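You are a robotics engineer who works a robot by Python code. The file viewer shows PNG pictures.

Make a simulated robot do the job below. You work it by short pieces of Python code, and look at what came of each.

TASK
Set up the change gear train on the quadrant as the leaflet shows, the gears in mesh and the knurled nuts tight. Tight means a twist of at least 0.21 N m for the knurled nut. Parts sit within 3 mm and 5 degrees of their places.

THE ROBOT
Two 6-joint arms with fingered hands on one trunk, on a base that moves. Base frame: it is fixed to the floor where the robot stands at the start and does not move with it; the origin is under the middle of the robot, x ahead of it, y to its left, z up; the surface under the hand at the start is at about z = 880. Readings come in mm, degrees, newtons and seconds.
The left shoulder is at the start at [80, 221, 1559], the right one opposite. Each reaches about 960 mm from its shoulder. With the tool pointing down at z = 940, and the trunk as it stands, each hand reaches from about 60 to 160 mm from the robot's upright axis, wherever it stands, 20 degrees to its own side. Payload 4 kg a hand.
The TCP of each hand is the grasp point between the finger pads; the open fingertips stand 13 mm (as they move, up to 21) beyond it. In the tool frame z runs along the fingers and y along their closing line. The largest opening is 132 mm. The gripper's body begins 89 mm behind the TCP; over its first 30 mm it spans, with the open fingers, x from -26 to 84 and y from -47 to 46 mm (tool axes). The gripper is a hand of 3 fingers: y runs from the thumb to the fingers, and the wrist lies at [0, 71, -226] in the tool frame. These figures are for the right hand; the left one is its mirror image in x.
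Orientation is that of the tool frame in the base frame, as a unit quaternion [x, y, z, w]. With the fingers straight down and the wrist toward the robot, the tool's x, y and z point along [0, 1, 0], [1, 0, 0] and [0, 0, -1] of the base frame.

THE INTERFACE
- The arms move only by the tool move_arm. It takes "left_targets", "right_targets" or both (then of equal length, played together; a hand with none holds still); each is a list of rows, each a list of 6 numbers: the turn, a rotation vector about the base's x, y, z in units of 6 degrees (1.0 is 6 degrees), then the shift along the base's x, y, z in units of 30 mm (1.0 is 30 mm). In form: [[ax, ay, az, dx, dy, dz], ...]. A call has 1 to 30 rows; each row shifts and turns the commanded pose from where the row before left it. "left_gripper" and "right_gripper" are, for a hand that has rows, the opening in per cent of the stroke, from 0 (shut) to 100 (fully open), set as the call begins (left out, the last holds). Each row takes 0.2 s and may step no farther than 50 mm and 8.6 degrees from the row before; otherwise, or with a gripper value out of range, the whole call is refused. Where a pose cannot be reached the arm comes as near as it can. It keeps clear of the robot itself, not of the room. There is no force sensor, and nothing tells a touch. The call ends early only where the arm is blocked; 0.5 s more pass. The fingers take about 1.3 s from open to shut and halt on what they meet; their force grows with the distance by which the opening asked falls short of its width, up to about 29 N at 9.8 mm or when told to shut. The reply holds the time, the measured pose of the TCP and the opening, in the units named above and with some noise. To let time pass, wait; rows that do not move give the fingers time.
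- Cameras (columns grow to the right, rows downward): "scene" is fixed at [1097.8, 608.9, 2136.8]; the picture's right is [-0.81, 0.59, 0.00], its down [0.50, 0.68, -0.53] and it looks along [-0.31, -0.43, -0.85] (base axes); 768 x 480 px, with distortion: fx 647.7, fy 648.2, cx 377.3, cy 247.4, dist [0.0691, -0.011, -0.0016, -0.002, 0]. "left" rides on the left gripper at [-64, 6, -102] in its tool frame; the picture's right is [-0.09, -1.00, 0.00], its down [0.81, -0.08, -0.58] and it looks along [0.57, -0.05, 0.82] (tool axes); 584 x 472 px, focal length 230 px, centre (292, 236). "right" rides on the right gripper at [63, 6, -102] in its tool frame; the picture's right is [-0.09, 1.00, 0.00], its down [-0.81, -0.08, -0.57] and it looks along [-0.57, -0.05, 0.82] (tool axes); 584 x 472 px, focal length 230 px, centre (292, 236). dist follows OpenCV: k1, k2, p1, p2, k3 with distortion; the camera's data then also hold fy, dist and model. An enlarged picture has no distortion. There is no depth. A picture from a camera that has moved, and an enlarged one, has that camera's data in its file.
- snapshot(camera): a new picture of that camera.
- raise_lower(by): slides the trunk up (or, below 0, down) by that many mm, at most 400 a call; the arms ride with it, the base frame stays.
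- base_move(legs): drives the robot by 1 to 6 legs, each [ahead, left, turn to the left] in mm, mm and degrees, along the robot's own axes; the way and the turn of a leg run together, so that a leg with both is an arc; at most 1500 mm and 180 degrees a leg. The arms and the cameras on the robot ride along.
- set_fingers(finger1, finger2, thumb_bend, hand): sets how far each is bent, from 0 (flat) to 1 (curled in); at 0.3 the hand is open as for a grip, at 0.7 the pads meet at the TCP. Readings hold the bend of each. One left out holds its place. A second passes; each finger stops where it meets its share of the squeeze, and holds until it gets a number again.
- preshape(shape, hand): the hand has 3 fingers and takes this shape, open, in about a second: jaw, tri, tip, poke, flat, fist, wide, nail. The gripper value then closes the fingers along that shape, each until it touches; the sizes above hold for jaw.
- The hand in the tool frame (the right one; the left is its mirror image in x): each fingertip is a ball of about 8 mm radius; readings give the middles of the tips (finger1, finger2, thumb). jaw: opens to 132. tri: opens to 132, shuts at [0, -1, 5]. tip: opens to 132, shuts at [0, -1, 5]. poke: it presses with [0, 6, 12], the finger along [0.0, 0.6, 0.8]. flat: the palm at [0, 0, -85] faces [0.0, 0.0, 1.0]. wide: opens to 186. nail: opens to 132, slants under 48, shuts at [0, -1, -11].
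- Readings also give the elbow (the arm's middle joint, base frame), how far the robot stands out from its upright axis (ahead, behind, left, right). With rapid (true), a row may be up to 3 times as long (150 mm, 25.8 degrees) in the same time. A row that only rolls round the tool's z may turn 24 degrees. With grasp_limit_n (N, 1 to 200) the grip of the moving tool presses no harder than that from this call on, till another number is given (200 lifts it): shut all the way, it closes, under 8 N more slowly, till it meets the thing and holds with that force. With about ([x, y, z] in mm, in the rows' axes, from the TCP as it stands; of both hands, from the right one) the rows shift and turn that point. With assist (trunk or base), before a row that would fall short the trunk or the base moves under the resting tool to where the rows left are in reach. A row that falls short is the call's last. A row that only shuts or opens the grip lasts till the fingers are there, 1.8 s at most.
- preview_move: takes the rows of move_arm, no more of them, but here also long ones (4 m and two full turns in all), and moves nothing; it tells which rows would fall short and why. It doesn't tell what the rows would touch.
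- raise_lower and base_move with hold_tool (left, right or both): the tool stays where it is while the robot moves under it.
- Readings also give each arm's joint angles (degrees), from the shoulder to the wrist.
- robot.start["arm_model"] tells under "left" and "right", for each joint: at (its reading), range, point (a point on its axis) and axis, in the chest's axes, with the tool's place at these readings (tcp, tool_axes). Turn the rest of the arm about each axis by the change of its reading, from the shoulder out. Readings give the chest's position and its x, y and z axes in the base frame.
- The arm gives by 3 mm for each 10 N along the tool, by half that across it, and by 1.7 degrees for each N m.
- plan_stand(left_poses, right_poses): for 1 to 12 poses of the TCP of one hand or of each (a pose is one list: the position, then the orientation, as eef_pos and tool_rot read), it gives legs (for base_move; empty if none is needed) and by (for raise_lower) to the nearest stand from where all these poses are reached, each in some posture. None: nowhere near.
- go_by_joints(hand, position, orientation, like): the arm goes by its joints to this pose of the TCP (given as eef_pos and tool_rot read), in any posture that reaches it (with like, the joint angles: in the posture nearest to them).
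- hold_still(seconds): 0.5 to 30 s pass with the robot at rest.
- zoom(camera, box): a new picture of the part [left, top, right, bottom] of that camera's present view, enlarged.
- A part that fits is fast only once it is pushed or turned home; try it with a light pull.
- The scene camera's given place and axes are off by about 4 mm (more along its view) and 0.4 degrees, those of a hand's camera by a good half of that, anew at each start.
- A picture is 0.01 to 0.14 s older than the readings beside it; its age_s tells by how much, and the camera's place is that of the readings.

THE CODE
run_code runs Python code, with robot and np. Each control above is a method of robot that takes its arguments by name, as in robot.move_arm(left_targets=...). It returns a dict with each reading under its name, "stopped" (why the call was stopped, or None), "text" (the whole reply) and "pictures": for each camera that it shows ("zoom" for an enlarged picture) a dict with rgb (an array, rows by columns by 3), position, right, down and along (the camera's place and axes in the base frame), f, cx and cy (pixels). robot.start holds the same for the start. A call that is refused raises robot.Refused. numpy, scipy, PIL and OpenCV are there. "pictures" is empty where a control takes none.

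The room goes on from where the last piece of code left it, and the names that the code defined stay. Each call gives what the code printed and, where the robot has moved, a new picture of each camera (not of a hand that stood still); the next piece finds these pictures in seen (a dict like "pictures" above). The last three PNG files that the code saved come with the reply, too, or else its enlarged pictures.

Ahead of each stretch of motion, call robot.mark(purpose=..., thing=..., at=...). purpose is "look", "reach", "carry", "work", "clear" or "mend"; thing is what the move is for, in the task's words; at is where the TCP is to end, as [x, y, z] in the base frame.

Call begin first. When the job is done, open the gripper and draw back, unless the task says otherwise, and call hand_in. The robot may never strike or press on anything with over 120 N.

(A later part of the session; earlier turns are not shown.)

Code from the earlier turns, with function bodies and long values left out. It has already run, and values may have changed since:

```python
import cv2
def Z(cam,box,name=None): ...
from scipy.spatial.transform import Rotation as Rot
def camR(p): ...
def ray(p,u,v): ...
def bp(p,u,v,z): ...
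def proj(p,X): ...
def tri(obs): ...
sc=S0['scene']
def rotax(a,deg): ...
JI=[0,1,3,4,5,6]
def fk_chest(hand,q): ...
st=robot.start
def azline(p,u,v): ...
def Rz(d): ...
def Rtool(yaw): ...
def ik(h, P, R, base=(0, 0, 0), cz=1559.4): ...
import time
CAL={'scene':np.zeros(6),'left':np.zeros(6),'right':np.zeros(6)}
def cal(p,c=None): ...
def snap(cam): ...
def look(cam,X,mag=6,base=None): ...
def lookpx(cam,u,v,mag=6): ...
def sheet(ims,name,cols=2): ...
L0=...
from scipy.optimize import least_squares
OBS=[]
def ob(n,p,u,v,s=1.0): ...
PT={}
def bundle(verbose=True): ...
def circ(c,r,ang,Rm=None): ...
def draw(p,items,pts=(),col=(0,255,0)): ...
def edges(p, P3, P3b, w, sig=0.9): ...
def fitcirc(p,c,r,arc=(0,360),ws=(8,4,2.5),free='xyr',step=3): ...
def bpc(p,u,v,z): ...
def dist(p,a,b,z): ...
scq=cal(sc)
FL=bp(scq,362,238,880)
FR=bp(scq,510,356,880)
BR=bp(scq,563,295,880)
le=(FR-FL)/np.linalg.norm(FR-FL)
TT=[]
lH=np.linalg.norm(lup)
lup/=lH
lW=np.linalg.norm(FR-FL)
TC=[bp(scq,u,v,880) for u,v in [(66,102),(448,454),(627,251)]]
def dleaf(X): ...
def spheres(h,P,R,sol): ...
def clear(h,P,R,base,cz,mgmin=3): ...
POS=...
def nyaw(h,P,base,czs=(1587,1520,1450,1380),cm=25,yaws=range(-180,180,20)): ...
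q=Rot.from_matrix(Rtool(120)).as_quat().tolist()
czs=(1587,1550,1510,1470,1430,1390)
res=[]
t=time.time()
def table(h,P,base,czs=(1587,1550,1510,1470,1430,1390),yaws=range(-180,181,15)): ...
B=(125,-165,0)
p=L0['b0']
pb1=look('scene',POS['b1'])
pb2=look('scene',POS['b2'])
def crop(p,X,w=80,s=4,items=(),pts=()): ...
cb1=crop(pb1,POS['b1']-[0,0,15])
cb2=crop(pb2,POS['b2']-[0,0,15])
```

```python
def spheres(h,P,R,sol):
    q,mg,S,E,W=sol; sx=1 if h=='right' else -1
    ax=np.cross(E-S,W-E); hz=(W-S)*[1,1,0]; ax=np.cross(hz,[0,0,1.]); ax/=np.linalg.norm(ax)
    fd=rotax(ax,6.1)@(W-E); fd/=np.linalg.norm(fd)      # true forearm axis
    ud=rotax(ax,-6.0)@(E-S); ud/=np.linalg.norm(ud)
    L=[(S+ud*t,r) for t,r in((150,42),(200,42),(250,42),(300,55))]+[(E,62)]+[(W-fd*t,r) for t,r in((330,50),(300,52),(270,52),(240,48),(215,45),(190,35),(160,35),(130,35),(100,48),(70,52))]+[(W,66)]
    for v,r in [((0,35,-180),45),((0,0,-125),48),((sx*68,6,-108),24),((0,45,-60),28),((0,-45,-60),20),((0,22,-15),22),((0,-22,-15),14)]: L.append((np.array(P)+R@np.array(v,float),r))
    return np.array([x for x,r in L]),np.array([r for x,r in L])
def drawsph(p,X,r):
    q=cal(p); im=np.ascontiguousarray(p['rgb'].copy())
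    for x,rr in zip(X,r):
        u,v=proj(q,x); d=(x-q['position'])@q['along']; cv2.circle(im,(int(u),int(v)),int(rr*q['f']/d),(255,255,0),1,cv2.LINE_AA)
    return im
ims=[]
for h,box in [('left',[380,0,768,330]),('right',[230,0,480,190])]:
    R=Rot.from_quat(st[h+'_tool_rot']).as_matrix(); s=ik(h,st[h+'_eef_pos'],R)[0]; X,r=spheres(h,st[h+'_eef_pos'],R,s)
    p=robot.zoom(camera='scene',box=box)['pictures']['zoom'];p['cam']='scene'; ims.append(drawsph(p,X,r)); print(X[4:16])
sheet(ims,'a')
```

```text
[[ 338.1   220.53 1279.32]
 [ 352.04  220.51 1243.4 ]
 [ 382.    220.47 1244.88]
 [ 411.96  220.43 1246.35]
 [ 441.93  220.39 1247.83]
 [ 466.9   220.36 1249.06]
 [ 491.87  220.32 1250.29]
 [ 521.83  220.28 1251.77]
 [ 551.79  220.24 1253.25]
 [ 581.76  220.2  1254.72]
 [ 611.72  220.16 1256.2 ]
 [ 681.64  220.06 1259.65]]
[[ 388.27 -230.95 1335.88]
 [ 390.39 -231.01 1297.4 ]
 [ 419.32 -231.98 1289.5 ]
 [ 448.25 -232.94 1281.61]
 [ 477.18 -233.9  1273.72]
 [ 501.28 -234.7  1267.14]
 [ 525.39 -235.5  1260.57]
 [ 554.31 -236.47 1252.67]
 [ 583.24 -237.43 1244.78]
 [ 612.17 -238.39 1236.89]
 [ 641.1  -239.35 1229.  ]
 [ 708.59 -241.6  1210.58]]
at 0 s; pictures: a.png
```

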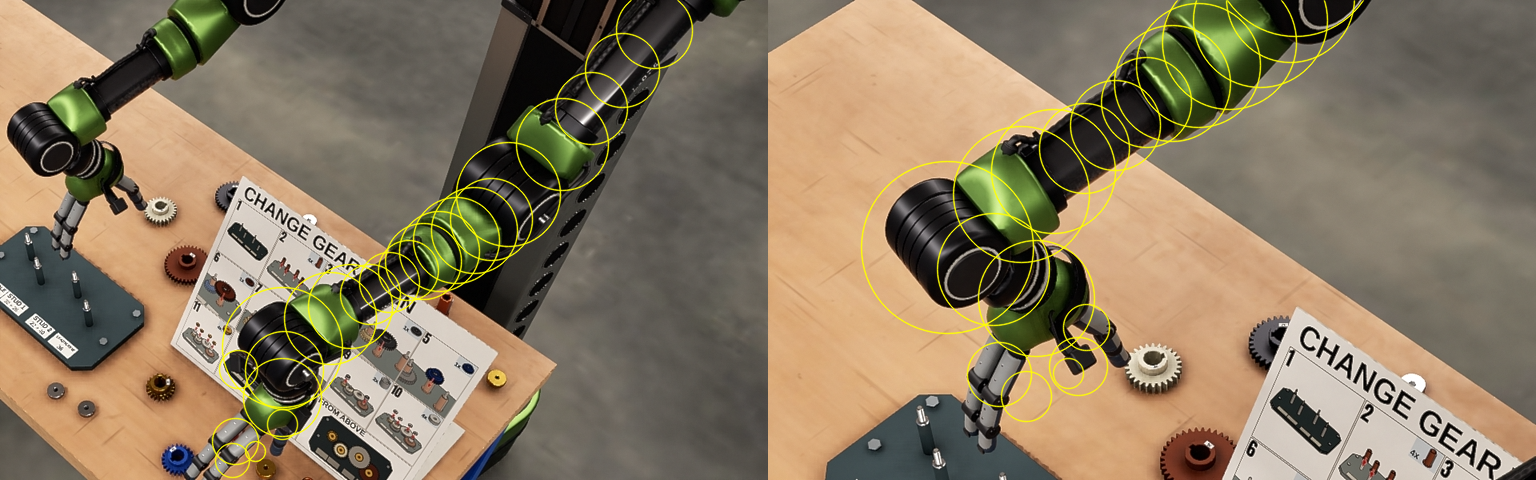

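```python
czs=(1587,1555,1520,1485,1450)
res=[]
for bx in (60,90,120,150,180):
  for by in (-280,-240,-200,-160,-120,-80):
    for hd in (-15,0,15):
        base=(bx,by,hd)
        if bx*.986+by*.164>185: continue
        l={k:nyaw('left',POS[k],base,czs,cm=20)[0] for k in('b0','b1','g22','sp1','sp2','n1','n2','s1','s4')}
        if min(l.values())<2: continue
        l['n3']=nyaw('left',POS['n3'],base,czs,cm=20)[0]
        r={k:nyaw('right',POS[k],base,czs,cm=20)[0] for k in('s1','s4','w1','w2','g20','n3','b2','h1','h2')}
        sc_=min([l[k] for k in('b0','b1','g22','sp1','sp2','n1','n2','s1','s4')])
        res.append((sc_,sum(l.values()),base,l,r))
res.sort(key=lambda x:(-x[0],-x[1]))
for x in res[:14]: print(x)
```

```text
(2, 52, (60, -200, -15), {'b0': 5, 'b1': 4, 'g22': 2, 'sp1': 4, 'sp2': 2, 'n1': 5, 'n2': 3, 's1': 10, 's4': 7, 'n3': 10}, {'s1': 10, 's4': 5, 'w1': 0, 'w2': 0, 'g20': 0, 'n3': 0, 'b2': 12, 'h1': 12, 'h2': 5})
(2, 52, (90, -280, -15), {'b0': 5, 'b1': 3, 'g22': 4, 'sp1': 4, 'sp2': 2, 'n1': 2, 'n2': 4, 's1': 13, 's4': 11, 'n3': 4}, {'s1': 10, 's4': 6, 'w1': 0, 'w2': 0, 'g20': 0, 'n3': 0, 'b2': 4, 'h1': 10, 'h2': 0})
(2, 51, (120, -240, 0), {'b0': 5, 'b1': 5, 'g22': 2, 'sp1': 3, 'sp2': 2, 'n1': 4, 'n2': 3, 's1': 10, 's4': 8, 'n3': 9}, {'s1': 16, 's4': 13, 'w1': 0, 'w2': 0, 'g20': 3, 'n3': 0, 'b2': 11, 'h1': 10, 'h2': 4})
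(2, 50, (180, -280, 15), {'b0': 5, 'b1': 4, 'g22': 3, 'sp1': 3, 'sp2': 2, 'n1': 2, 'n2': 2, 's1': 11, 's4': 9, 'n3': 9}, {'s1': 12, 's4': 17, 'w1': 8, 'w2': 6, 'g20': 9, 'n3': 0, 'b2': 10, 'h1': 12, 'h2': 4})
(2, 49, (90, -240, 0), {'b0': 5, 'b1': 4, 'g22': 3, 'sp1': 3, 'sp2': 2, 'n1': 2, 'n2': 3, 's1': 9, 's4': 7, 'n3': 11}, {'s1': 14, 's4': 12, 'w1': 0, 'w2': 0, 'g20': 1, 'n3': 0, 'b2': 11, 'h1': 13, 'h2': 4})
(2, 47, (60, -160, -15), {'b0': 2, 'b1': 7, 'g22': 4, 'sp1': 4, 'sp2': 2, 'n1': 4, 'n2': 2, 's1': 6, 's4': 6, 'n3': 10}, {'s1': 9, 's4': 6, 'w1': 0, 'w2': 0, 'g20': 0, 'n3': 0, 'b2': 14, 'h1': 13, 'h2': 6})
(2, 45, (120, -200, 0), {'b0': 2, 'b1': 7, 'g22': 4, 'sp1': 3, 'sp2': 2, 'n1': 4, 'n2': 2, 's1': 8, 's4': 7, 'n3': 6}, {'s1': 18, 's4': 14, 'w1': 1, 'w2': 0, 'g20': 4, 'n3': 0, 'b2': 15, 'h1': 13, 'h2': 5})
(2, 44, (90, -160, 0), {'b0': 6, 'b1': 5, 'g22': 3, 'sp1': 3, 'sp2': 4, 'n1': 4, 'n2': 2, 's1': 4, 's4': 8, 'n3': 5}, {'s1': 13, 's4': 13, 'w1': 0, 'w2': 0, 'g20': 3, 'n3': 4, 'b2': 14, 'h1': 14, 'h2': 7})
(2, 44, (180, -240, 15), {'b0': 3, 'b1': 5, 'g22': 3, 'sp1': 4, 'sp2': 3, 'n1': 3, 'n2': 2, 's1': 8, 's4': 7, 'n3': 6}, {'s1': 11, 's4': 13, 'w1': 9, 'w2': 8, 'g20': 9, 'n3': 0, 'b2': 12, 'h1': 14, 'h2': 5})
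(2, 43, (150, -240, 15), {'b0': 7, 'b1': 4, 'g22': 2, 'sp1': 2, 'sp2': 2, 'n1': 3, 'n2': 2, 's1': 8, 's4': 7, 'n3': 6}, {'s1': 12, 's4': 18, 'w1': 8, 'w2': 6, 'g20': 8, 'n3': 0, 'b2': 13, 'h1': 13, 'h2': 5})
(2, 42, (150, -160, 15), {'b0': 6, 'b1': 7, 'g22': 3, 'sp1': 5, 'sp2': 2, 'n1': 4, 'n2': 2, 's1': 4, 's4': 7, 'n3': 2}, {'s1': 12, 's4': 13, 'w1': 11, 'w2': 12, 'g20': 8, 'n3': 7, 'b2': 16, 'h1': 9, 'h2': 7})
(2, 40, (90, -120, 0), {'b0': 5, 'b1': 6, 'g22': 2, 'sp1': 5, 'sp2': 2, 'n1': 3, 'n2': 3, 's1': 4, 's4': 6, 'n3': 4}, {'s1': 13, 's4': 12, 'w1': 2, 'w2': 1, 'g20': 4, 'n3': 7, 'b2': 17, 'h1': 11, 'h2': 8})
(2, 38, (150, -200, 15), {'b0': 6, 'b1': 4, 'g22': 2, 'sp1': 2, 'sp2': 2, 'n1': 3, 'n2': 2, 's1': 6, 's4': 7, 'n3': 4}, {'s1': 12, 's4': 15, 'w1': 10, 'w2': 8, 'g20': 8, 'n3': 6, 'b2': 17, 'h1': 11, 'h2': 7})
(2, 36, (120, -200, 15), {'b0': 4, 'b1': 3, 'g22': 4, 'sp1': 2, 'sp2': 2, 'n1': 2, 'n2': 2, 's1': 6, 's4': 6, 'n3': 5}, {'s1': 14, 's4': 15, 'w1': 8, 'w2': 7, 'g20': 7, 'n3': 5, 'b2': 16, 'h1': 11, 'h2': 7})
at 0 s; pictures: none, as the robot has not moved
```

```python
B=(152,-190,15)
POS['s3']=(708,-214,945);POS['s2']=(741,-271,945)
for h,k,cz in [('left','b0',(1587,1560)),('left','b1',(1587,1560)),('left','g22',(1587,1560,1530,1500)),('left','sp1',(1560,1530,1500,1470)),('left','sp2',(1530,1500,1470,1440)),('left','n1',(1587,1560)),('left','n2',(1587,1560,1530)),('left','n3',(1587,1560)),
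   ('left','s1',(1587,1560,1530,1500)),('left','s3',(1587,1560,1530)),('left','s4',(1587,1560,1530)),('right','b2',(1587,1560)),('right','s1',(1587,1560)),('right','s2',(1587,1560)),('right','s4',(1587,1560)),('right','w1',(1530,1500,1470)),('right','w2',(1530,1500,1470)),('right','g20',(1587,1560,1530)),('right','g36',(1587,)),('right','g32',(1587,)),('right','g26',(1587,))]:
    print(h,k);table(h,POS[k],B,cz)
```

```text
-45  -19   16    .    .    .    .    .    .    .    .    .   35  -12  -40  -45  -40  -47  -40
left sp2
   yaw  -180 -165 -150 -135 -120 -105  -90  -75  -60  -45  -30  -15    0   15   30   45   60   75   90  105  120  135  150  165  180
   1530     5   -3    .    0   13   44    .    .    .    .    .    .    .    .    .    .    .    .    .    .    .    .    .   26    5
   1500   -29  -35    .  -33  -21   -7   25    .    .    .    .    .    .    .    .    .    .    .    .    .    .    .    8  -16  -29
   1470   -48  -42    .  -49  -42  -43  -19   18    .    .    .    .    .    .    .    .    .    .    .    .    .   -3  -30  -43  -48
   1440   -39  -44    .  -37  -48  -39  -42  -30   18    .    .    .    .    .    .    .    .    .    .    .   -5  -40  -41  -46  -39
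left n1
   yaw  -180 -165 -150 -135 -120 -105  -90  -75  -60  -45  -30  -15    0   15   30   45   60   75   90  105  120  135  150  165  180
   1587   -20    .  -21  -21  -14   -9   -6    4   21   44    .    .    .    .    .    .    .   47   26    7   -3   -6  -15  -21  -20
   1560   -24    .  -25  -33  -24  -26  -25  -18   -8    7   24   37    .    .    .   39   30   12   -4  -16  -21  -23  -27  -31  -24
left n2
   yaw  -180 -165 -150 -135 -120 -105  -90  -75  -60  -45  -30  -15    0   15   30   45   60   75   90  105  120  135  150  165  180
   1587     3    0    .   -1    0    9   26   56    .    .    .    .    .    .    .    .    .    .    .    .    .    .   23    9    3
   1560   -15  -18    .  -18  -20  -14   -4   15   46    .    .    .    .    .    .    .    .    .    .    .   51   12   -5  -13  -15
   1530   -34  -30    .  -33  -36  -37  -31  -17   -1   29    .    .    .    .    .    .    .    .    .   31    0  -17  -30  -30  -34
left n3
   yaw  -180 -165 -150 -135 -120 -105  -90  -75  -60  -45  -30  -15    0   15   30   45   60   75   90  105  120  135  150  165  180
   1587    21   11    0  -11  -23  -32  -33  -24  -12    0   13   10    5    4    .    .    .    .    .    .   53   45   37   28   21
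   1560    18    8   -2  -15  -27  -37  -40  -31  -17   -4    8   10    5    .    .    .    .    .    .    .    .   41   33   26   18
left s1
   yaw  -180 -165 -150 -135 -120 -105  -90  -75  -60  -45  -30  -15    0   15   30   45   60   75   90  105  120  135  150  165  180
   1587     .    .    .    .    .    .    .    .    .    .    .    .    .    .    .    .    .    .    .    .    .    .    .    .    .
   1560    99    .    .    .    .    .    .    .    .    .    .    .    .    .    .    .    .    .    .    .   75   68    .   82   99
   1530    68   91    .    .    .    .    .    .    .    .    .    .    .    .    .    .    .    .    .   48   38   38    .   54   68
   1500    48   64   88    .    .    .    .    .    .    .    .    .    .    .    .    .    .    .   34   17   14   19    .   37   48
left s3
   yaw  -180 -165 -150 -135 -120 -105  -90  -75  -60  -45  -30  -15    0   15   30   45   60   75   90  105  120  135  150  165  180
   1587    35   43   54   72    .    .    .    .    .    .    .    .    .    .    .    .    .   73   47   32   25   24    .   30   35
   1560    21   27   37   48   66    .    .    .    .    .    .    .    .    .    .    .   67   37   20   10    6    7    .   16   21
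   1530     8   14   22   29   38   54    .    .    .    .    .    .    .    .    .   55   24    7   -4  -11  -12   -8    .    3    8
left s4
   yaw  -180 -165 -150 -135 -120 -105  -90  -75  -60  -45  -30  -15    0   15   30   45   60   75   90  105  120  135  150  165  180
   1587    22   26   31   43   64    .    .    .    .    .    .    .    .    .    .    .    .   77   48   33   22   18   19    .   22
   1560     7    9   12   21   35   57    .    .    .    .    .    .    .    .    .    .   68   38   21    9    2    0    2    .    7
   1530    -9   -5   -5    1   10   23   43    .    .    .    .    .    .    .    .   56   26    6   -4  -13  -17  -17  -12    .   -9
right b2
   yaw  -180 -165 -150 -135 -120 -105  -90  -75  -60  -45  -30  -15    0   15   30   45   60   75   90  105  120  135  150  165  180
   1587    61   60   60   61   64   67    .   75   78   82   79   69   64   63   66    .    .    .    .    .    .    .    .   66   61
   1560    61   59   59   61   63   67    .   75   77   81   79   69   64   63   66   75    .    .    .    .    .   79   71   65   61
right s1
   yaw  -180 -165 -150 -135 -120 -105  -90  -75  -60  -45  -30  -15    0   15   30   45   60   75   90  105  120  135  150  165  180
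   1587    87   87   90   98   99   99   99   99   99   99    .    .    .    .    .    .    .   99   99   99   99   99   98   91   87
   1560    86    .   89   97   99   99   99   99   99    .    .    .    .    .    .    .    .   99   99   99   99   99   96   90   86
right s2
   yaw  -180 -165 -150 -135 -120 -105  -90  -75  -60  -45  -30  -15    0   15   30   45   60   75   90  105  120  135  150  165  180
   1587    99    .   99   99   99   99   99   99   99   99    .    .    .    .    .    .    .   99   99   99   99   99   99   99   99
   1560    99    .   99   99   99   99   99   99   99   99    .    .    .    .    .    .    .   99   99   99   99   99   99   99   99
right s4
   yaw  -180 -165 -150 -135 -120 -105  -90  -75  -60  -45  -30  -15    0   15   30   45   60   75   90  105  120  135  150  165  180
   1587    99   99    .   99   99   99   99   99   99   99   99   99    .    .    .    .    .   96   99   99   92   86   86   92   99
   1560    99   99    .   99   99   99   99   99   99   99   99    .    .    .    .    .    .    .   96   93   89   83   84   90   99
right w1
   yaw  -180 -165 -150 -135 -120 -105  -90  -75  -60  -45  -30  -15    0   15   30   45   60   75   90  105  120  135  150  165  180
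   1530    99   99    .   99   99   99   99    .    .    .    .    .    .    .    .    .    .    .    .    .    .    .   95   94   99
   1500    96   99    .   99   99   99   99   99    .    .    .    .    .    .    .    .    .    .    .    .    .   85   83   88   96
   1470    93   99    .   99   99   99   99   99   99    .    .    .    .    .    .    .    .    .    .    .   82   75   78   84   93
right w2
   yaw  -180 -165 -150 -135 -120 -105  -90  -75  -60  -45  -30  -15    0   15   30   45   60   75   90  105  120  135  150  165  180
   1530    71   78    .   99   99   99   99    .    .    .    .    .    .    .    .    .    .    .    .    .    .    .    .   71   71
   1500    64   73    .   95   99   99   99   99    .    .    .    .    .    .    .    .    .    .    .    .    .    .   58   58   64
   1470    59   69    .   91   99   99   99   99   99    .    .    .    .    .    .    .    .    .    .    .    .   50   49   52   59
right g20
   yaw  -180 -165 -150 -135 -120 -105  -90  -75  -60  -45  -30  -15    0   15   30   45   60   75   90  105  120  135  150  165  180
   1587    21   22   27    .   41   45   50   55   55    .    .    .    .    .    .    .    .    .    .    .    .    .   36   23   21
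   1560    13   16   22    .   41   45   50   55   55   50    .    .    .    .    .    .    .    .    .    .    .   24   15   11   13
   1530     9   10   18    .   41   45   50   55   55   50   47    .    .    .    .    .    .    .    .   39   15    1    2    3    9
right g36
   yaw  -180 -165 -150 -135 -120 -105  -90  -75  -60  -45  -30  -15    0   15   30   45   60   75   90  105  120  135  150  165  180
   1587    20   37   44    .   44   44   44   44   44   27   13    6    .    .    .    .    .    .    .  -48  -46  -32  -14    3   20
right g32
   yaw  -180 -165 -150 -135 -120 -105  -90  -75  -60  -45  -30  -15    0   15   30   45   60   75   90  105  120  135  150  165  180
   1587    94   93   96   99    .   99   88   80   76   74   76   79   83    .    .    .    .    .    .    .   99   99   99   95   94
right g26
   yaw  -180 -165 -150 -135 -120 -105  -90  -75  -60  -45  -30  -15    0   15   30   45   60   75   90  105  120  135  150  165  180
   1587    79   71    .   40   26   20   18   21   28   37   45    .    .    .    .    .    .    .   61   64   74   86   85   84   79
at 0 s; pictures: none, as the robot has not moved
```

```python
for B in [(152,-190,15),(150,-230,15)]:
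  print(B)
  for h,k,cz in [('left','b0',(1587,1560)),('left','b1',(1587,1560)),('left','g22',(1587,1560,1530,1500)),('left','sp1',(1560,1530,1500)),('left','sp2',(1530,1500,1470)),('left','s1',(1587,1560,1530)),('left','s3',(1587,)),('left','s4',(1587,))]:
    print(h,k);table(h,POS[k],B,cz)
```

```text
(152, -190, 15)
left b0
   yaw  -180 -165 -150 -135 -120 -105  -90  -75  -60  -45  -30  -15    0   15   30   45   60   75   90  105  120  135  150  165  180
   1587   -17    .  -17  -12  -10   -5    0    1   10   20   33   34   31   30   32   37   25   14    3    0   -1  -10   -9  -16  -17
   1560   -28    .  -27  -21  -23  -18  -16  -17  -10   -4    5    .    .    .    .    .    0   -8  -16  -15  -14  -23  -18  -26  -28
left b1
   yaw  -180 -165 -150 -135 -120 -105  -90  -75  -60  -45  -30  -15    0   15   30   45   60   75   90  105  120  135  150  165  180
   1587   -10  -12    .   -9   -9   -2    0    2   14   27   42   39    .    .    .    .   45   49   30   15    7    3   -5   -7  -10
   1560   -19  -22    .  -20  -23  -14  -14  -17   -8    0   12   24   35   35   37   39   28   15    3   -6  -10  -11  -19  -19  -19
left g22
   yaw  -180 -165 -150 -135 -120 -105  -90  -75  -60  -45  -30  -15    0   15   30   45   60   75   90  105  120  135  150  165  180
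   1587     3    3    8   16   32   68    .    .    .    .    .    .    .    .    .    .    .    .    .    .   64   31   15    8    3
   1560   -18  -18  -14  -10    0   18   51    .    .    .    .    .    .    .    .    .    .    .    .   48   16    0  -10  -14  -18
   1530     .  -39  -34  -34  -26  -16    3   37    .    .    .    .    .    .    .    .    .    .   34    2  -17  -26  -35  -33    .
   1500     .  -39  -44  -36  -44  -42  -28   -9   22    .    .    .    .    .    .    .    .   20  -11  -28  -45  -43  -37  -44    .
left sp1
   yaw  -180 -165 -150 -135 -120 -105  -90  -75  -60  -45  -30  -15    0   15   30   45   60   75   90  105  120  135  150  165  180
   1560     2    .    1    8   22   55    .    .    .    .    .    .    .    .    .    .    .    .    .    .    .    .   27   11    2
   1530   -25    .  -26  -22  -15    3   36    .    .    .    .    .    .    .    .    .    .    .    .    .   52    8  -11  -20  -25
   1500   -43    .  -43  -39  -45  -27  -11   25    .    .    .    .    .    .    .    .    .    .    .   40   -4  -25  -42  -37  -43
left sp2
   yaw  -180 -165 -150 -135 -120 -105  -90  -75  -60  -45  -30  -15    0   15   30   45   60   75   90  105  120  135  150  165  180
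   1530     5   -3    .    0   13   44    .    .    .    .    .    .    .    .    .    .    .    .    .    .    .    .    .   26    5
   1500   -29  -35    .  -33  -21   -7   25    .    .    .    .    .    .    .    .    .    .    .    .    .    .    .    8  -16  -29
   1470   -48  -42    .  -49  -42  -43  -19   18    .    .    .    .    .    .    .    .    .    .    .    .    .   -3  -30  -43  -48
left s1
   yaw  -180 -165 -150 -135 -120 -105  -90  -75  -60  -45  -30  -15    0   15   30   45   60   75   90  105  120  135  150  165  180
   1587     .    .    .    .    .    .    .    .    .    .    .    .    .    .    .    .    .    .    .    .    .    .    .    .    .
   1560    99    .    .    .    .    .    .    .    .    .    .    .    .    .    .    .    .    .    .    .   75   68    .   82   99
   1530    68   91    .    .    .    .    .    .    .    .    .    .    .    .    .    .    .    .    .   48   38   38    .   54   68
left s3
   yaw  -180 -165 -150 -135 -120 -105  -90  -75  -60  -45  -30  -15    0   15   30   45   60   75   90  105  120  135  150  165  180
   1587    35   43   54   72    .    .    .    .    .    .    .    .    .    .    .    .    .   73   47   32   25   24    .   30   35
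left s4
   yaw  -180 -165 -150 -135 -120 -105  -90  -75  -60  -45  -30  -15    0   15   30   45   60   75   90  105  120  135  150  165  180
   1587    22   26   31   43   64    .    .    .    .    .    .    .    .    .    .    .    .   77   48   33   22   18   19    .   22
(150, -230, 15)
left b0
   yaw  -180 -165 -150 -135 -120 -105  -90  -75  -60  -45  -30  -15    0   15   30   45   60   75   90  105  120  135  150  165  180
   1587   -16    .  -16  -12   -9   -5    1    3   12   25   38   34   31   30   32   37   38   24   11    4    2   -7   -8  -14  -16
   1560   -27    .  -27  -21  -21  -18  -14  -15   -8   -1   10   18    .    .    .   18    8   -1  -10  -13  -13  -21  -18  -24  -27
left b1
   yaw  -180 -165 -150 -135 -120 -105  -90  -75  -60  -45  -30  -15    0   15   30   45   60   75   90  105  120  135  150  165  180
   1587    -5   -8    .   -7   -5    2    3    9   23   42   42    .    .    .    .    .    .    .   52   34   18   12    1   -3   -5
   1560   -16  -17    .  -20  -19  -12  -12  -11   -1   11   28   39    .    .    .    .    .   43   22    7   -2   -5  -13  -17  -16
left g22
   yaw  -180 -165 -150 -135 -120 -105  -90  -75  -60  -45  -30  -15    0   15   30   45   60   75   90  105  120  135  150  165  180
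   1587     8    .   11   20   36    .    .    .    .    .    .    .    .    .    .    .    .    .    .    .    .   47   25   14    8
   1560   -14    .  -12   -7    3   21   62    .    .    .    .    .    .    .    .    .    .    .    .    .   33   10   -4   -9  -14
   1530   -36    .  -33  -31  -25  -13    5   44    .    .    .    .    .    .    .    .    .    .    .   18   -7  -19  -30  -30  -36
   1500   -41    .  -44  -36  -45  -39  -27   -5   30    .    .    .    .    .    .    .    .    .    6  -17  -38  -38  -40  -42  -41
left sp1
   yaw  -180 -165 -150 -135 -120 -105  -90  -75  -60  -45  -30  -15    0   15   30   45   60   75   90  105  120  135  150  165  180
   1560    18   12   14   22   41    .    .    .    .    .    .    .    .    .    .    .    .    .    .    .    .    .    .   34   18
   1530   -14    .  -16  -14   -4   18    .    .    .    .    .    .    .    .    .    .    .    .    .    .    .   52    8   -7  -14
   1500   -35    .  -37  -39  -36  -18    4    .    .    .    .    .    .    .    .    .    .    .    .    .   39   -4  -27  -36  -35
left sp2
   yaw  -180 -165 -150 -135 -120 -105  -90  -75  -60  -45  -30  -15    0   15   30   45   60   75   90  105  120  135  150  165  180
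   1530     .   32    .   33    .    .    .    .    .    .    .    .    .    .    .    .    .    .    .    .    .    .    .    .    .
   1500    -2  -13    .  -12    0   28    .    .    .    .    .    .    .    .    .    .    .    .    .    .    .    .    .   26   -2
   1470   -37  -46    .  -41  -34  -21   13    .    .    .    .    .    .    .    .    .    .    .    .    .    .    .   12  -19  -37
left s1
   yaw  -180 -165 -150 -135 -120 -105  -90  -75  -60  -45  -30  -15    0   15   30   45   60   75   90  105  120  135  150  165  180
   1587    99    .    .    .    .    .    .    .    .    .    .    .    .    .    .    .    .    .    .    .   92   84    .   98   99
   1560    86   99    .    .    .    .    .    .    .    .    .    .    .    .    .    .    .    .    .   69   59   59    .   73   86
   1530    66   80   99    .    .    .    .    .    .    .    .    .    .    .    .    .    .    .   53   38   35   39    .   56   66
left s3
   yaw  -180 -165 -150 -135 -120 -105  -90  -75  -60  -45  -30  -15    0   15   30   45   60   75   90  105  120  135  150  165  180
   1587    39   45   54   66   82    .    .    .    .    .    .    .    .    .    .    .    .   57   37   25   22   23   27   33   39
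left s4
   yaw  -180 -165 -150 -135 -120 -105  -90  -75  -60  -45  -30  -15    0   15   30   45   60   75   90  105  120  135  150  165  180
   1587    20   25   30   39   54   76    .    .    .    .    .    .    .    .    .    .    .   65   42   28   19   17   18    .   20
at 0 s; pictures: none, as the robot has not moved
```

```python
last=robot.start
LOG=[]
def upd(r):
    global last
    last=r; LOG.append({k:v for k,v in r.items() if k!='pictures'})
    for k,p in r.get('pictures',{}).items(): p['cam']=k
    return r
def brief(h=None):
    r=last; s='t %.1f stop %s base %s chest %s'%(r['time_s'],r['stopped'],r['robot x, y, heading'],r['chest position'])
    for hh in ([h] if h else ['left','right']):
        P,R=pose(hh); y,t=yawtilt(R)
        s+='\n %s P %s yaw %.2f tilt %s open %s q %s tips %s'%(hh,P,y,t,r[hh+'_opening'],r[hh+'_joint angles'],r[hh+'_fingertips'])
    print(s)
def pose(h): return np.array(last[h+'_eef_pos'],float),Rot.from_quat(last[h+'_tool_rot']).as_matrix()
def yawtilt(R):
    # R = exp(tilt, base axes) @ Rtool(yaw)
    z=R[:,2]; ax=np.cross([0,0,-1.],z); s=np.linalg.norm(ax); t=np.zeros(3) if s<1e-9 else ax/s*np.arctan2(s,-z[2])
    R0=Rot.from_rotvec(-t).as_matrix()@R
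    return np.degrees(np.arctan2(R0[1,1],R0[0,1])),np.degrees(t[:2])
robot.mark(purpose='reach',thing='bush',at=[653,131,918])
upd(robot.raise_lower(by=28)); brief()
upd(robot.base_move(legs=[[126.5,-207,15]])); brief(); print(last['text'])
```

```text
t 1.2 stop None base [0.9, -2.2, 0.1] chest [6.9, 0.2, 1586.9]
 left P [ 729.1  219.8 1055.3] yaw 0.00 tilt [  0.   -28.66] open 132.0 q [0.0, 36.7, 0.0, 56.7, 0.0, -104.7, 0.0] tips [[-12.7, 73.5, 5.6], [12.6, 73.9, 5.6], [0.7, -74.4, 4.7]]
 right P [ 637.9 -241.3 1014. ] yaw 0.00 tilt [0.   0.32] open 131.7 q [2.0, 47.4, 0.0, 28.8, -1.4, -116.1, -2.1] tips [[11.6, 74.3, 5.5], [-11.8, 74.1, 5.3], [-0.1, -75.1, 3.7]]
t 4.0 stop None base [152.7, -181.7, 15.4] chest [160.7, -180.9, 1587.1]
 left P [ 799.6  221.5 1056.4] yaw 15.27 tilt [  7.57 -27.49] open 132.0 q [0.0, 36.6, 0.0, 56.8, 0.0, -104.7, 0.0] tips [[-12.7, 73.5, 5.6], [12.6, 73.9, 5.6], [0.7, -74.4, 4.7]]
 right P [ 833.8 -248.5 1014.1] yaw 15.27 tilt [-0.09  0.07] open 131.7 q [2.0, 47.2, 0.0, 29.1, -1.4, -116.2, -2.1] tips [[11.6, 74.3, 5.5], [-11.8, 74.1, 5.3], [-0.1, -75.1, 3.7]]
time_s: 4.0
left_eef_pos: [799.6, 221.5, 1056.4]
left_tool_rot: [0.588, 0.77, 0.196, 0.149]
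left_opening: 132.0
left_shape: jaw
left_bend: [0.3, 0.3, 0.3]
left_fingertips: [[-12.7, 73.5, 5.6], [12.6, 73.9, 5.6], [0.7, -74.4, 4.7]]
left_joint angles: [0.0, 36.6, 0.0, 56.8, 0.0, -104.7, 0.0]
left_elbow: [422.5, 119.3, 1304.8]
right_eef_pos: [833.8, -248.5, 1014.1]
right_tool_rot: [0.607, 0.795, -0.001, 0.0]
right_opening: 131.7
right_shape: jaw
right_bend: [0.3, 0.3, 0.3]
right_fingertips: [[11.6, 74.3, 5.5], [-11.8, 74.1, 5.3], [-0.1, -75.1, 3.7]]
right_joint angles: [2.0, 47.2, 0.0, 29.1, -1.4, -116.2, -2.1]
right_elbow: [583.9, -305.3, 1361.1]
trunk travel left (down, up): [-839.0, 1.0]
robot x, y, heading: [152.7, -181.7, 15.4]
stands out: [806.0, 290.0, 293.0, 294.0]
chest position: [160.7, -180.9, 1587.1]
chest axes: [[0.9647, 0.2633, -0.0031], [-0.2633, 0.9647, -0.0005], [0.0029, 0.0013, 1.0]]
at 4 s; pictures: scene, right, left
```

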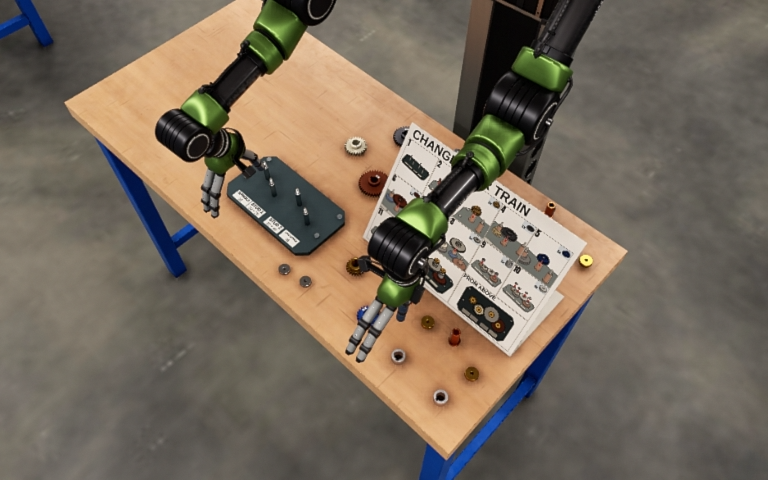

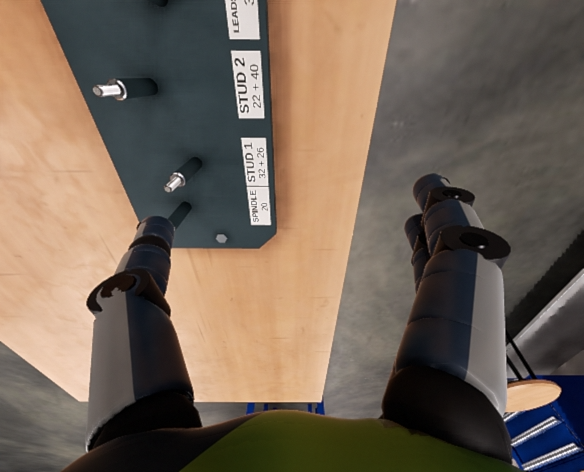

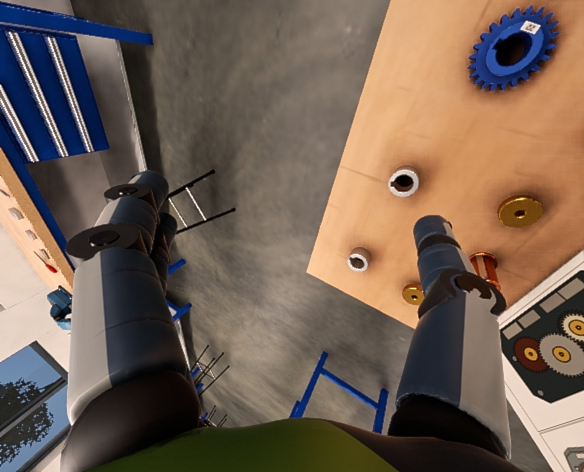

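```python
a=lookpx('scene',470,228); b=lookpx('scene',420,265)
sheet([a,b],'a')
ims=[]
R1={n:look('right',PT[n]-[0,0,8]) for n in('s2','s3')};R1['lab']=look('right',(PT['l2a']+PT['l2b'])/2)
L1={n:look('left',PT[n]) for n in('sp1','sp2','n1')}
sheet([draw(R1['s2'],[],[PT['s2']]),draw(R1['s3'],[],[PT['s3']]),draw(R1['lab'],[],[PT['l2a'],PT['l2b']])]+[draw(L1[n],[],[PT[n]]) for n in L1],'b',3)
```

```text
at 4 s; pictures: a.png, b.png
```

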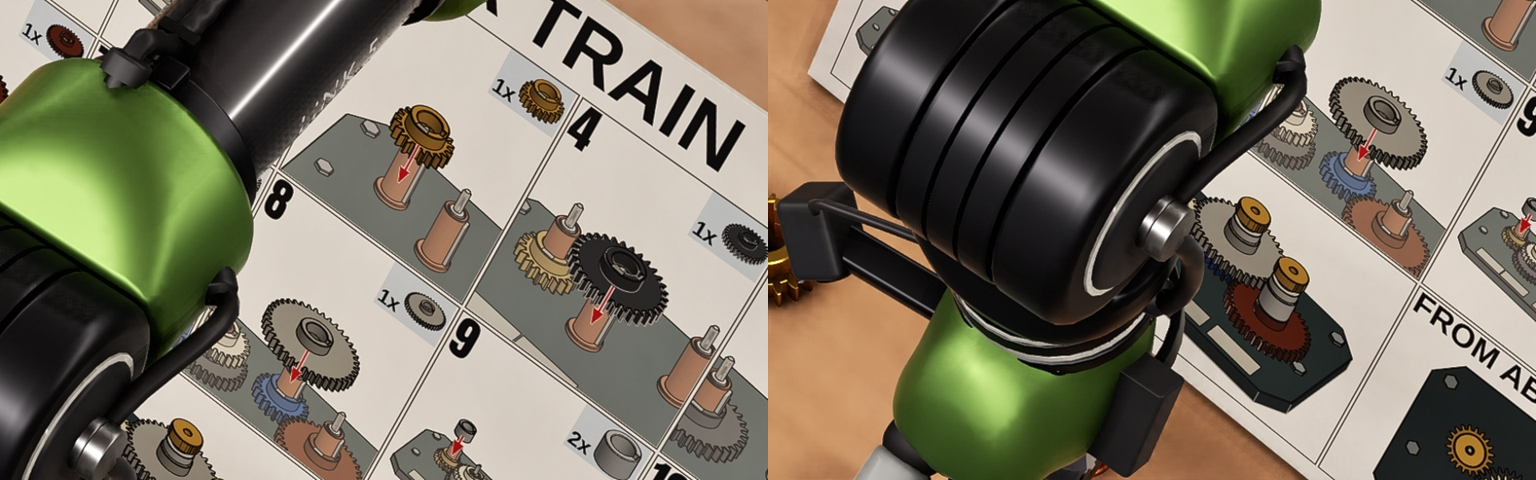

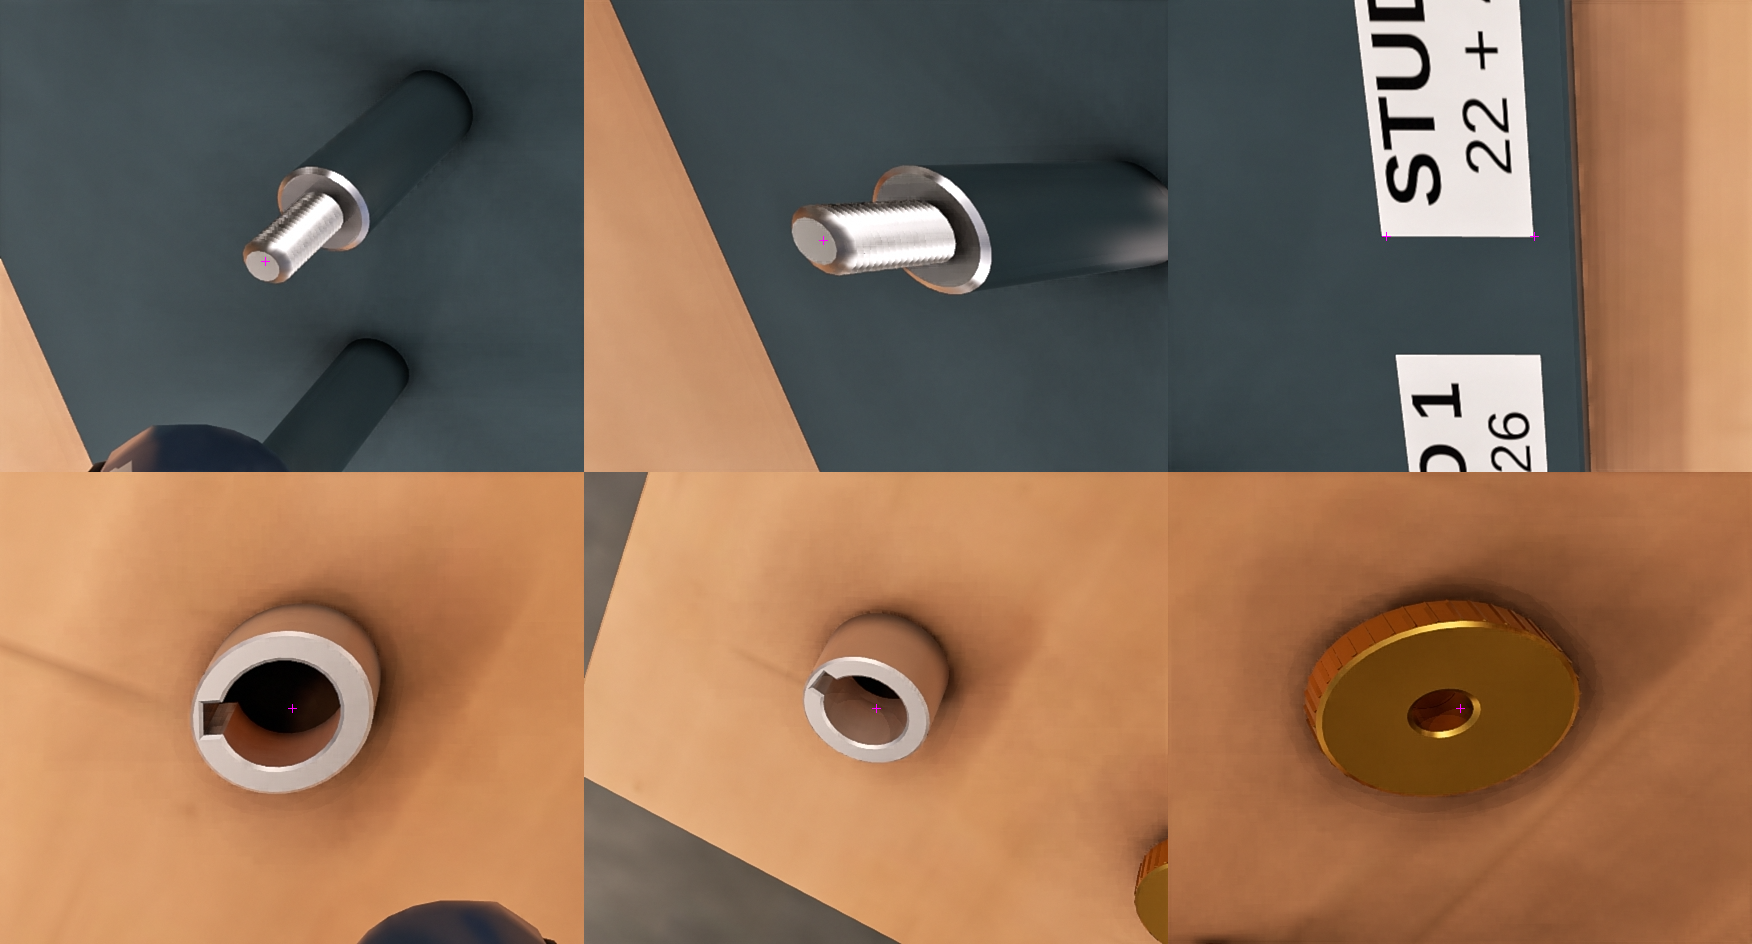

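```python
ob('s2',R1['s2'],262,263,2);ob('s3',R1['s3'],813-584,240,2);ob('l2a',R1['lab'],1383-1168,236,2);ob('l2b',R1['lab'],1534-1168,237,2)
ob('sp1',L1['sp1'],284,712-472,2);ob('sp2',L1['sp2'],867-584,709-472,2);ob('n1',L1['n1'],1444-1168,712-472,2)
def vid(p): return (p['cam'],)+tuple(np.round(p['position'],1))
def bundle(verbose=True):
    names=sorted({o[0] for o in OBS}); views=sorted({vid(o[1]) for o in OBS if o[1]['cam']!='scene'}); x0=[CAL['scene'],CAL['left'],CAL['right']]
    for n in names:
        o=[(cal(p),u,v) for m,p,u,v,s in OBS if m==n]
        x0.append(PT[n] if n in PT else tri(o)[0] if len(o)>1 else bp(*o[0],900))
    x0.append(np.zeros(6*len(views))); k0=18+3*len(names)
    def un(x): return dict(scene=x[:6],left=x[6:12],right=x[12:18]),{n:x[18+3*i:21+3*i] for i,n in enumerate(names)},{v:x[k0+6*i:k0+6*i+6] for i,v in enumerate(views)}
    lite=[(n,{k:v for k,v in p.items() if k not in('rgb','_g')},u,v,s,vid(p)) for n,p,u,v,s in OBS]
    def f(x):
        c,P,V=un(x); r=[]
        for n,p,u,v,s,w in lite: r+=list((proj(cal(p,c[p['cam']]+V.get(w,0)),P[n])-[u,v])/s)
        r+=list(c['scene']/[3,3,6,.3,.3,.3])+list(c['left']/[1.7,1.7,2.5,.17,.17,.17])+list(c['right']/[1.7,1.7,2.5,.17,.17,.17])
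        for v in V.values(): r+=list(v/[.45,.45,.45,.1,.1,.1])
        r+=[(P['corner'][2]-880)/.7]+[(P[a][2]-P[b][2])/.1 for a,b in [('s1','s2'),('s2','s3'),('s3','s4'),('sp1','sp2'),('n1','n2'),('pc1','pc2'),('l2a','l2b')]]+[(P['l2a'][2]-P['pc1'][2]-.3)/.3]
        return np.array(r)
    s=least_squares(f,np.concatenate(x0),loss='soft_l1',f_scale=2); c,P,V=un(s.x)
    if verbose:
        print(c); print({k:v.round(1).tolist() for k,v in P.items()}); print('rms',np.sqrt(np.mean(s.fun[:2*len(OBS)]**2)),'max',abs(s.fun).max())
    CAL.update(c);PT.update(P); return V
V=bundle()
def curbase():
    b=last['robot x, y, heading']; return tuple(b),last['chest position'][2]
def Rof(v): return Rot.from_rotvec(np.radians([v[4],v[5],0])).as_matrix()@Rtool(v[3])
def state(h,near=None):
    P,R=pose(h); y,t=yawtilt(R)
    if near is not None: y=near+(y-near+180)%360-180
    return np.r_[P,y,t]
CMD={}
def mkpath(v0,wps,vmax=42,wmax=7.6,blend=.35,slow=True):
    W=[np.array(v0,float)]+[np.r_[np.array(w,float),np.zeros(6-len(w))] for w in wps]
    def cost(d): return max(np.linalg.norm(d[:3])/vmax,np.linalg.norm(d[3:])/wmax)
    pts=[W[0]]
    for i in range(1,len(W)-1):
        ca,cb=cost(W[i]-W[i-1]),cost(W[i+1]-W[i]); m=blend*min(ca,cb)
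        a=W[i]+(W[i-1]-W[i])*m/max(ca,1e-9); b=W[i]+(W[i+1]-W[i])*m/max(cb,1e-9)
        for t in np.linspace(0,1,9): pts.append((1-t)**2*a+2*t*(1-t)*W[i]+t*t*b)
    pts.append(W[-1]); pts=np.array(pts); s=np.r_[0,np.cumsum([cost(d)+1e-9 for d in np.diff(pts,axis=0)])]
    T=s[-1]
    if slow and T>1.2:
        n=int(np.ceil(T+1.1)); w=np.ones(n); w[0]=.55;w[-1]=.35
    else: n=max(1,int(np.ceil(T))); w=np.ones(n)
    ss=np.cumsum(w)/w.sum()*T
    return np.array([[np.interp(x,s,pts[:,k]) for k in range(6)] for x in ss])
def torows(v0,path):
    rows=[];a=np.array(v0,float)
    for b in path:
        rows.append(list(Rot.from_matrix(Rof(b)@Rof(a).T).as_rotvec(degrees=True)/6)+list((b[:3]-a[:3])/30)); a=b
    return [[float(x) for x in r] for r in rows]
def check(h,path,base=None,cz=None,show=True):
    b,c=curbase(); base=base or b; cz=cz or c; q0=np.array(last[h+'_joint angles']); out=[]
    for v in path:
        R=Rof(v); S=ik(h,v[:3],R,base,cz)
        if not S: out.append((v,None,None,None)); continue
        s=min(S,key=lambda s:abs(s[0]-q0).sum()); q0=s[0]; X,r=spheres(h,v[:3],R,s)
        out.append((v,s[0],s[1],(dleaf(X)-r).min()))
    if show:
        for v,q,m,c in out: print(v.round(0),'unreachable' if q is None else (q[JI].round(0).tolist(),'margin %.0f leaf %.0f'%(m,c)))
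    return out
for h in('left','right'): CMD[h]=state(h)
print(CMD)
pl=mkpath(CMD['left'],[(690,150,1020,-20),(653,131,965,-30)]);check('left',pl)
print(robot.preview_move(left_targets=torows(CMD['left'],pl))['text'])
```

```text
{'scene': array([ 2.69, -0.13,  4.6 , -0.07,  0.26,  0.11]), 'left': array([-0.98,  1.2 , -1.34, -0.03, -0.02,  0.02]), 'right': array([-0.18,  0.78, -0.07, -0.01,  0.04, -0.04])}
{'bolt': [695.0, -369.3, 895.7], 'corner': [792.4, 433.4, 879.7], 'g36': [527.5, -164.3, 900.1], 'l2a': [781.0, -224.3, 892.9], 'l2b': [802.6, -220.5, 892.9], 'n1': [656.8, 201.6, 895.3], 'n2': [656.9, 342.5, 895.3], 'pc1': [674.6, -368.3, 892.6], 'pc2': [700.2, -386.0, 892.6], 's1': [727.3, -321.8, 955.9], 's2': [741.2, -270.8, 956.0], 's3': [708.1, -213.4, 956.0], 's4': [723.4, -156.9, 956.0], 'sp1': [752.8, 225.8, 898.7], 'sp2': [738.6, 343.2, 898.7]}
rms 0.366263068094924 max 1.4058162136518604
{'left': array([ 799.6 ,  221.5 , 1056.4 ,   15.27,    7.57,  -27.49]), 'right': array([ 833.8 , -248.5 , 1014.1 ,   15.27,   -0.09,    0.07])}
[ 790.  215. 1053.   12.    7.  -25.] ([-1.0, 37.0, 55.0, -2.0, -106.0, -2.0], 'margin 9 leaf 84')
[ 773.  204. 1047.    7.    6.  -21.] ([-2.0, 37.0, 55.0, -5.0, -110.0, -6.0], 'margin 5 leaf 82')
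[ 755.  193. 1042.    1.    5.  -16.] ([-4.0, 37.0, 55.0, -9.0, -114.0, -11.0], 'margin 1 leaf 80')
[ 738.  181. 1036.   -5.    3.  -12.] ([-5.0, 36.0, 54.0, -12.0, -117.0, -17.0], 'margin -2 leaf 77')
[ 720.  170. 1030.  -10.    2.   -8.] ([-6.0, 36.0, 53.0, -15.0, -119.0, -22.0], 'margin -4 leaf 75')
[ 703.  158. 1024.  -16.    1.   -3.] ([-7.0, 35.0, 53.0, -18.0, -121.0, -28.0], 'margin -6 leaf 72')
[ 682.  146. 1008.  -22.    0.   -0.] ([-9.0, 33.0, 53.0, -21.0, -121.0, -34.0], 'margin -6 leaf 61')
[660. 135. 976. -28.   0.   0.] ([-10.0, 29.0, 55.0, -23.0, -117.0, -38.0], 'margin -2 leaf 39')
[653. 131. 965. -30.   0.   0.] ([-11.0, 27.0, 56.0, -24.0, -116.0, -39.0], 'margin -1 leaf 33')
left hand would fall short: row 4, 5, 6, 7 (row 4: joint 5 at its end (1 is at the shoulder); short by 9.0 mm and 3.0 degrees; no clear posture reaches the last pose from here; it does with the base 0.0 mm ahead and -100.0 to the left; it does with the tool turned by [13.0, -7.0, 0.0] degrees about the base axes; with assist the robot looks for a place from which the rows are in reach)
left fingertips at the last pose, as now bent (base frame): [[710.0, 83.0, 961.0], [722.0, 104.0, 961.0], [587.0, 168.0, 962.0]]
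at 4 s; pictures: scene
```

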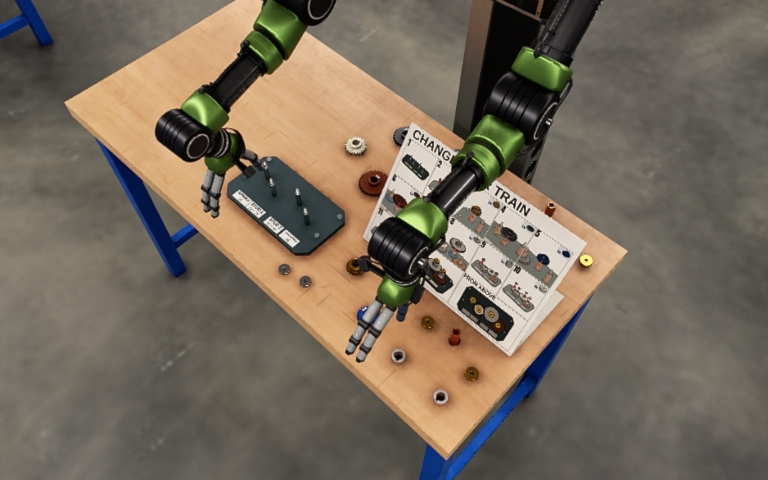

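```python
pl=mkpath(CMD['left'],[(680,145,1000,-36,0,-8),(655,131,962,-38,0,-2),(653,131,948,-38)]);check('left',pl)
print(robot.preview_move(left_targets=torows(CMD['left'],pl))['text'])
check('left',[np.array([653,131,z,y,0,0.]) for y in(-38,-33) for z in(930,919)]);
```

```text
[ 791.  216. 1052.   12.    7.  -26.] ([-1.0, 37.0, 56.0, -2.0, -106.0, -3.0], 'margin 9 leaf 81')
[ 775.  206. 1045.    5.    6.  -23.] ([-2.0, 35.0, 58.0, -6.0, -108.0, -8.0], 'margin 7 leaf 74')
[ 759.  195. 1037.   -2.    5.  -21.] ([-4.0, 33.0, 59.0, -10.0, -110.0, -14.0], 'margin 5 leaf 67')
[ 743.  185. 1030.   -9.    4.  -18.] ([-5.0, 32.0, 61.0, -14.0, -112.0, -20.0], 'margin 3 leaf 60')
[ 727.  175. 1022.  -16.    3.  -16.] ([-6.0, 30.0, 62.0, -18.0, -113.0, -26.0], 'margin 2 leaf 54')
[ 711.  165. 1015.  -23.    2.  -13.] ([-7.0, 28.0, 64.0, -21.0, -113.0, -33.0], 'margin 2 leaf 47')
[ 695.  155. 1007.  -30.    1.  -10.] ([-9.0, 26.0, 66.0, -24.0, -114.0, -39.0], 'margin 1 leaf 40')
[677. 143. 995. -36.   0.  -7.] ([-10.0, 24.0, 66.0, -27.0, -113.0, -45.0], 'margin 2 leaf 35')
[656. 131. 962. -38.   0.  -2.] ([-12.0, 25.0, 59.0, -27.0, -112.0, -45.0], 'margin 3 leaf 26')
[653. 131. 948. -38.   0.   0.] ([-12.0, 27.0, 53.0, -27.0, -110.0, -44.0], 'margin 5 leaf 27')
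every row is in reach
left fingertips at the last pose, as now bent (base frame): [[702.0, 76.0, 944.0], [717.0, 95.0, 944.0], [592.0, 177.0, 945.0]]
[653. 131. 930. -38.   0.   0.] ([-12.0, 28.0, 48.0, -27.0, -107.0, -42.0], 'margin 8 leaf 26')
[653. 131. 919. -38.   0.   0.] ([-12.0, 29.0, 44.0, -26.0, -104.0, -41.0], 'margin 11 leaf 27')
[653. 131. 930. -33.   0.   0.] ([-11.0, 29.0, 46.0, -24.0, -108.0, -38.0], 'margin 7 leaf 30')
[653. 131. 919. -33.   0.   0.] ([-11.0, 30.0, 42.0, -24.0, -105.0, -37.0], 'margin 10 leaf 31')
at 4 s; pictures: scene
```

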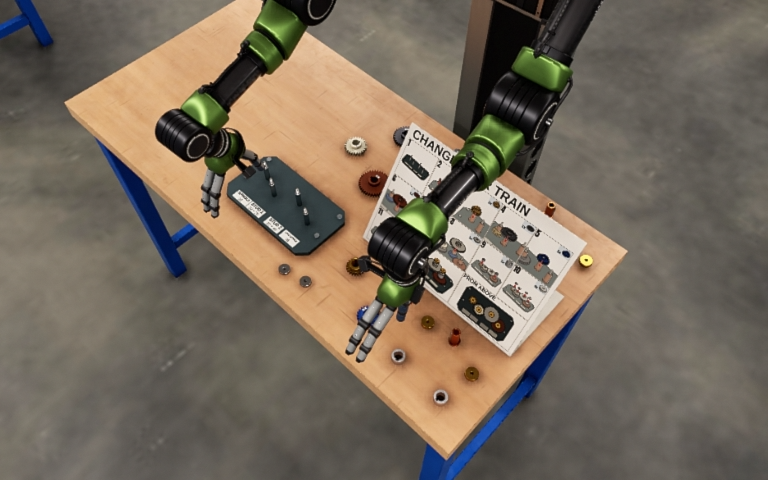

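```python
def go(h,wps,grip=None,minleaf=15,show=False,pre=True,**kw):
    pk={k:kw.pop(k) for k in('vmax','wmax','blend','slow') if k in kw}
    pl=mkpath(CMD[h],wps,**pk); return play({h:pl},{h:grip},minleaf,show,pre,**kw)
def play(paths,grips={},minleaf=15,show=False,pre=True,**kw):
    n=max(len(p) for p in paths.values()); a={}
    for h,pl in paths.items():
        pl=np.array(list(pl)+[pl[-1]]*(n-len(pl))); paths[h]=pl
        o=check(h,pl,show=show); lf=min([c for v,q,m,c in o if c is not None] or [999])
        if lf<minleaf: check(h,pl); raise RuntimeError('leaflet clearance %.0f'%lf)
        a[h+'_targets']=torows(CMD[h],pl)
    if pre and n<=30:
        t=robot.preview_move(**a)['text']
        if 'fall short' in t: print(t); raise RuntimeError('short')
    for i in range(0,n,30):
        b={k:v[i:i+30] for k,v in a.items()}
        for h in paths:
            if grips.get(h) is not None and i==0: b[h+'_gripper']=float(grips[h])
        r=upd(robot.move_arm(**b,**kw))
        for h in paths: CMD[h]=paths[h][min(i+30,n)-1].copy()
        if r['stopped']:
            print('STOPPED',r['stopped'])
            for h in paths: CMD[h]=state(h,CMD[h][3])
            break
    for h in paths: print(h,'t',r['time_s'],'cmd',CMD[h],'err',state(h,CMD[h][3])-CMD[h],'open',r[h+'_opening'],'cz',r['chest position'][2],'tips',r[h+'_fingertips'])
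    return r
robot.mark(purpose='reach',thing='bush',at=[653,131,919])
play({'left':pl[:8]},{'left':32}); brief('left'); print(last['text'])
```

```text
left t 6.8 cmd [676.96 143.36 994.56 -35.97   0.05  -7.21] err [-1.56 -0.56  1.04  0.33 -0.12 -0.17] open 42.1 cz 1586.3 tips [[-11.7, 27.9, 4.8], [11.6, 28.1, 5.9], [-0.2, -31.0, 4.5]]
t 6.8 stop None base [152.7, -181.7, 15.4] chest [159.9, -182.1, 1586.3]
 left P [675.4 142.8 995.6] yaw -35.64 tilt [-0.07 -7.38] open 42.1 q [-9.8, 23.6, 0.0, 67.9, -26.8, -113.7, -45.7] tips [[-11.7, 27.9, 4.8], [11.6, 28.1, 5.9], [-0.2, -31.0, 4.5]]
time_s: 6.8
left_eef_pos: [675.4, 142.8, 995.6]
left_tool_rot: [0.888, 0.456, 0.057, 0.03]
left_opening: 42.1
left_shape: jaw
left_bend: [0.58, 0.58, 0.57]
left_fingertips: [[-11.7, 27.9, 4.8], [11.6, 28.1, 5.9], [-0.2, -31.0, 4.5]]
left_joint angles: [-9.8, 23.6, 0.0, 67.9, -26.8, -113.7, -45.7]
left_elbow: [359.6, 66.6, 1258.5]
right_eef_pos: [833.1, -248.6, 1013.6]
right_tool_rot: [0.607, 0.795, -0.002, 0.0]
right_opening: 131.7
right_shape: jaw
right_bend: [0.3, 0.3, 0.3]
right_fingertips: [[11.6, 74.3, 5.5], [-11.8, 74.1, 5.3], [-0.1, -75.1, 3.7]]
right_joint angles: [2.0, 47.3, 0.0, 28.9, -1.4, -116.1, -2.1]
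right_elbow: [583.9, -305.3, 1361.1]
left joints allow a turn about the tool's z of: [120.0, 0.0]
trunk travel left (down, up): [-839.0, 1.0]
robot x, y, heading: [152.7, -181.7, 15.4]
stands out: [764.0, 290.0, 303.0, 295.0]
chest position: [159.9, -182.1, 1586.3]
chest axes: [[0.9647, 0.2633, -0.0034], [-0.2633, 0.9647, 0.0003], [0.0034, 0.0006, 1.0]]
at 7 s; pictures: scene, left
```

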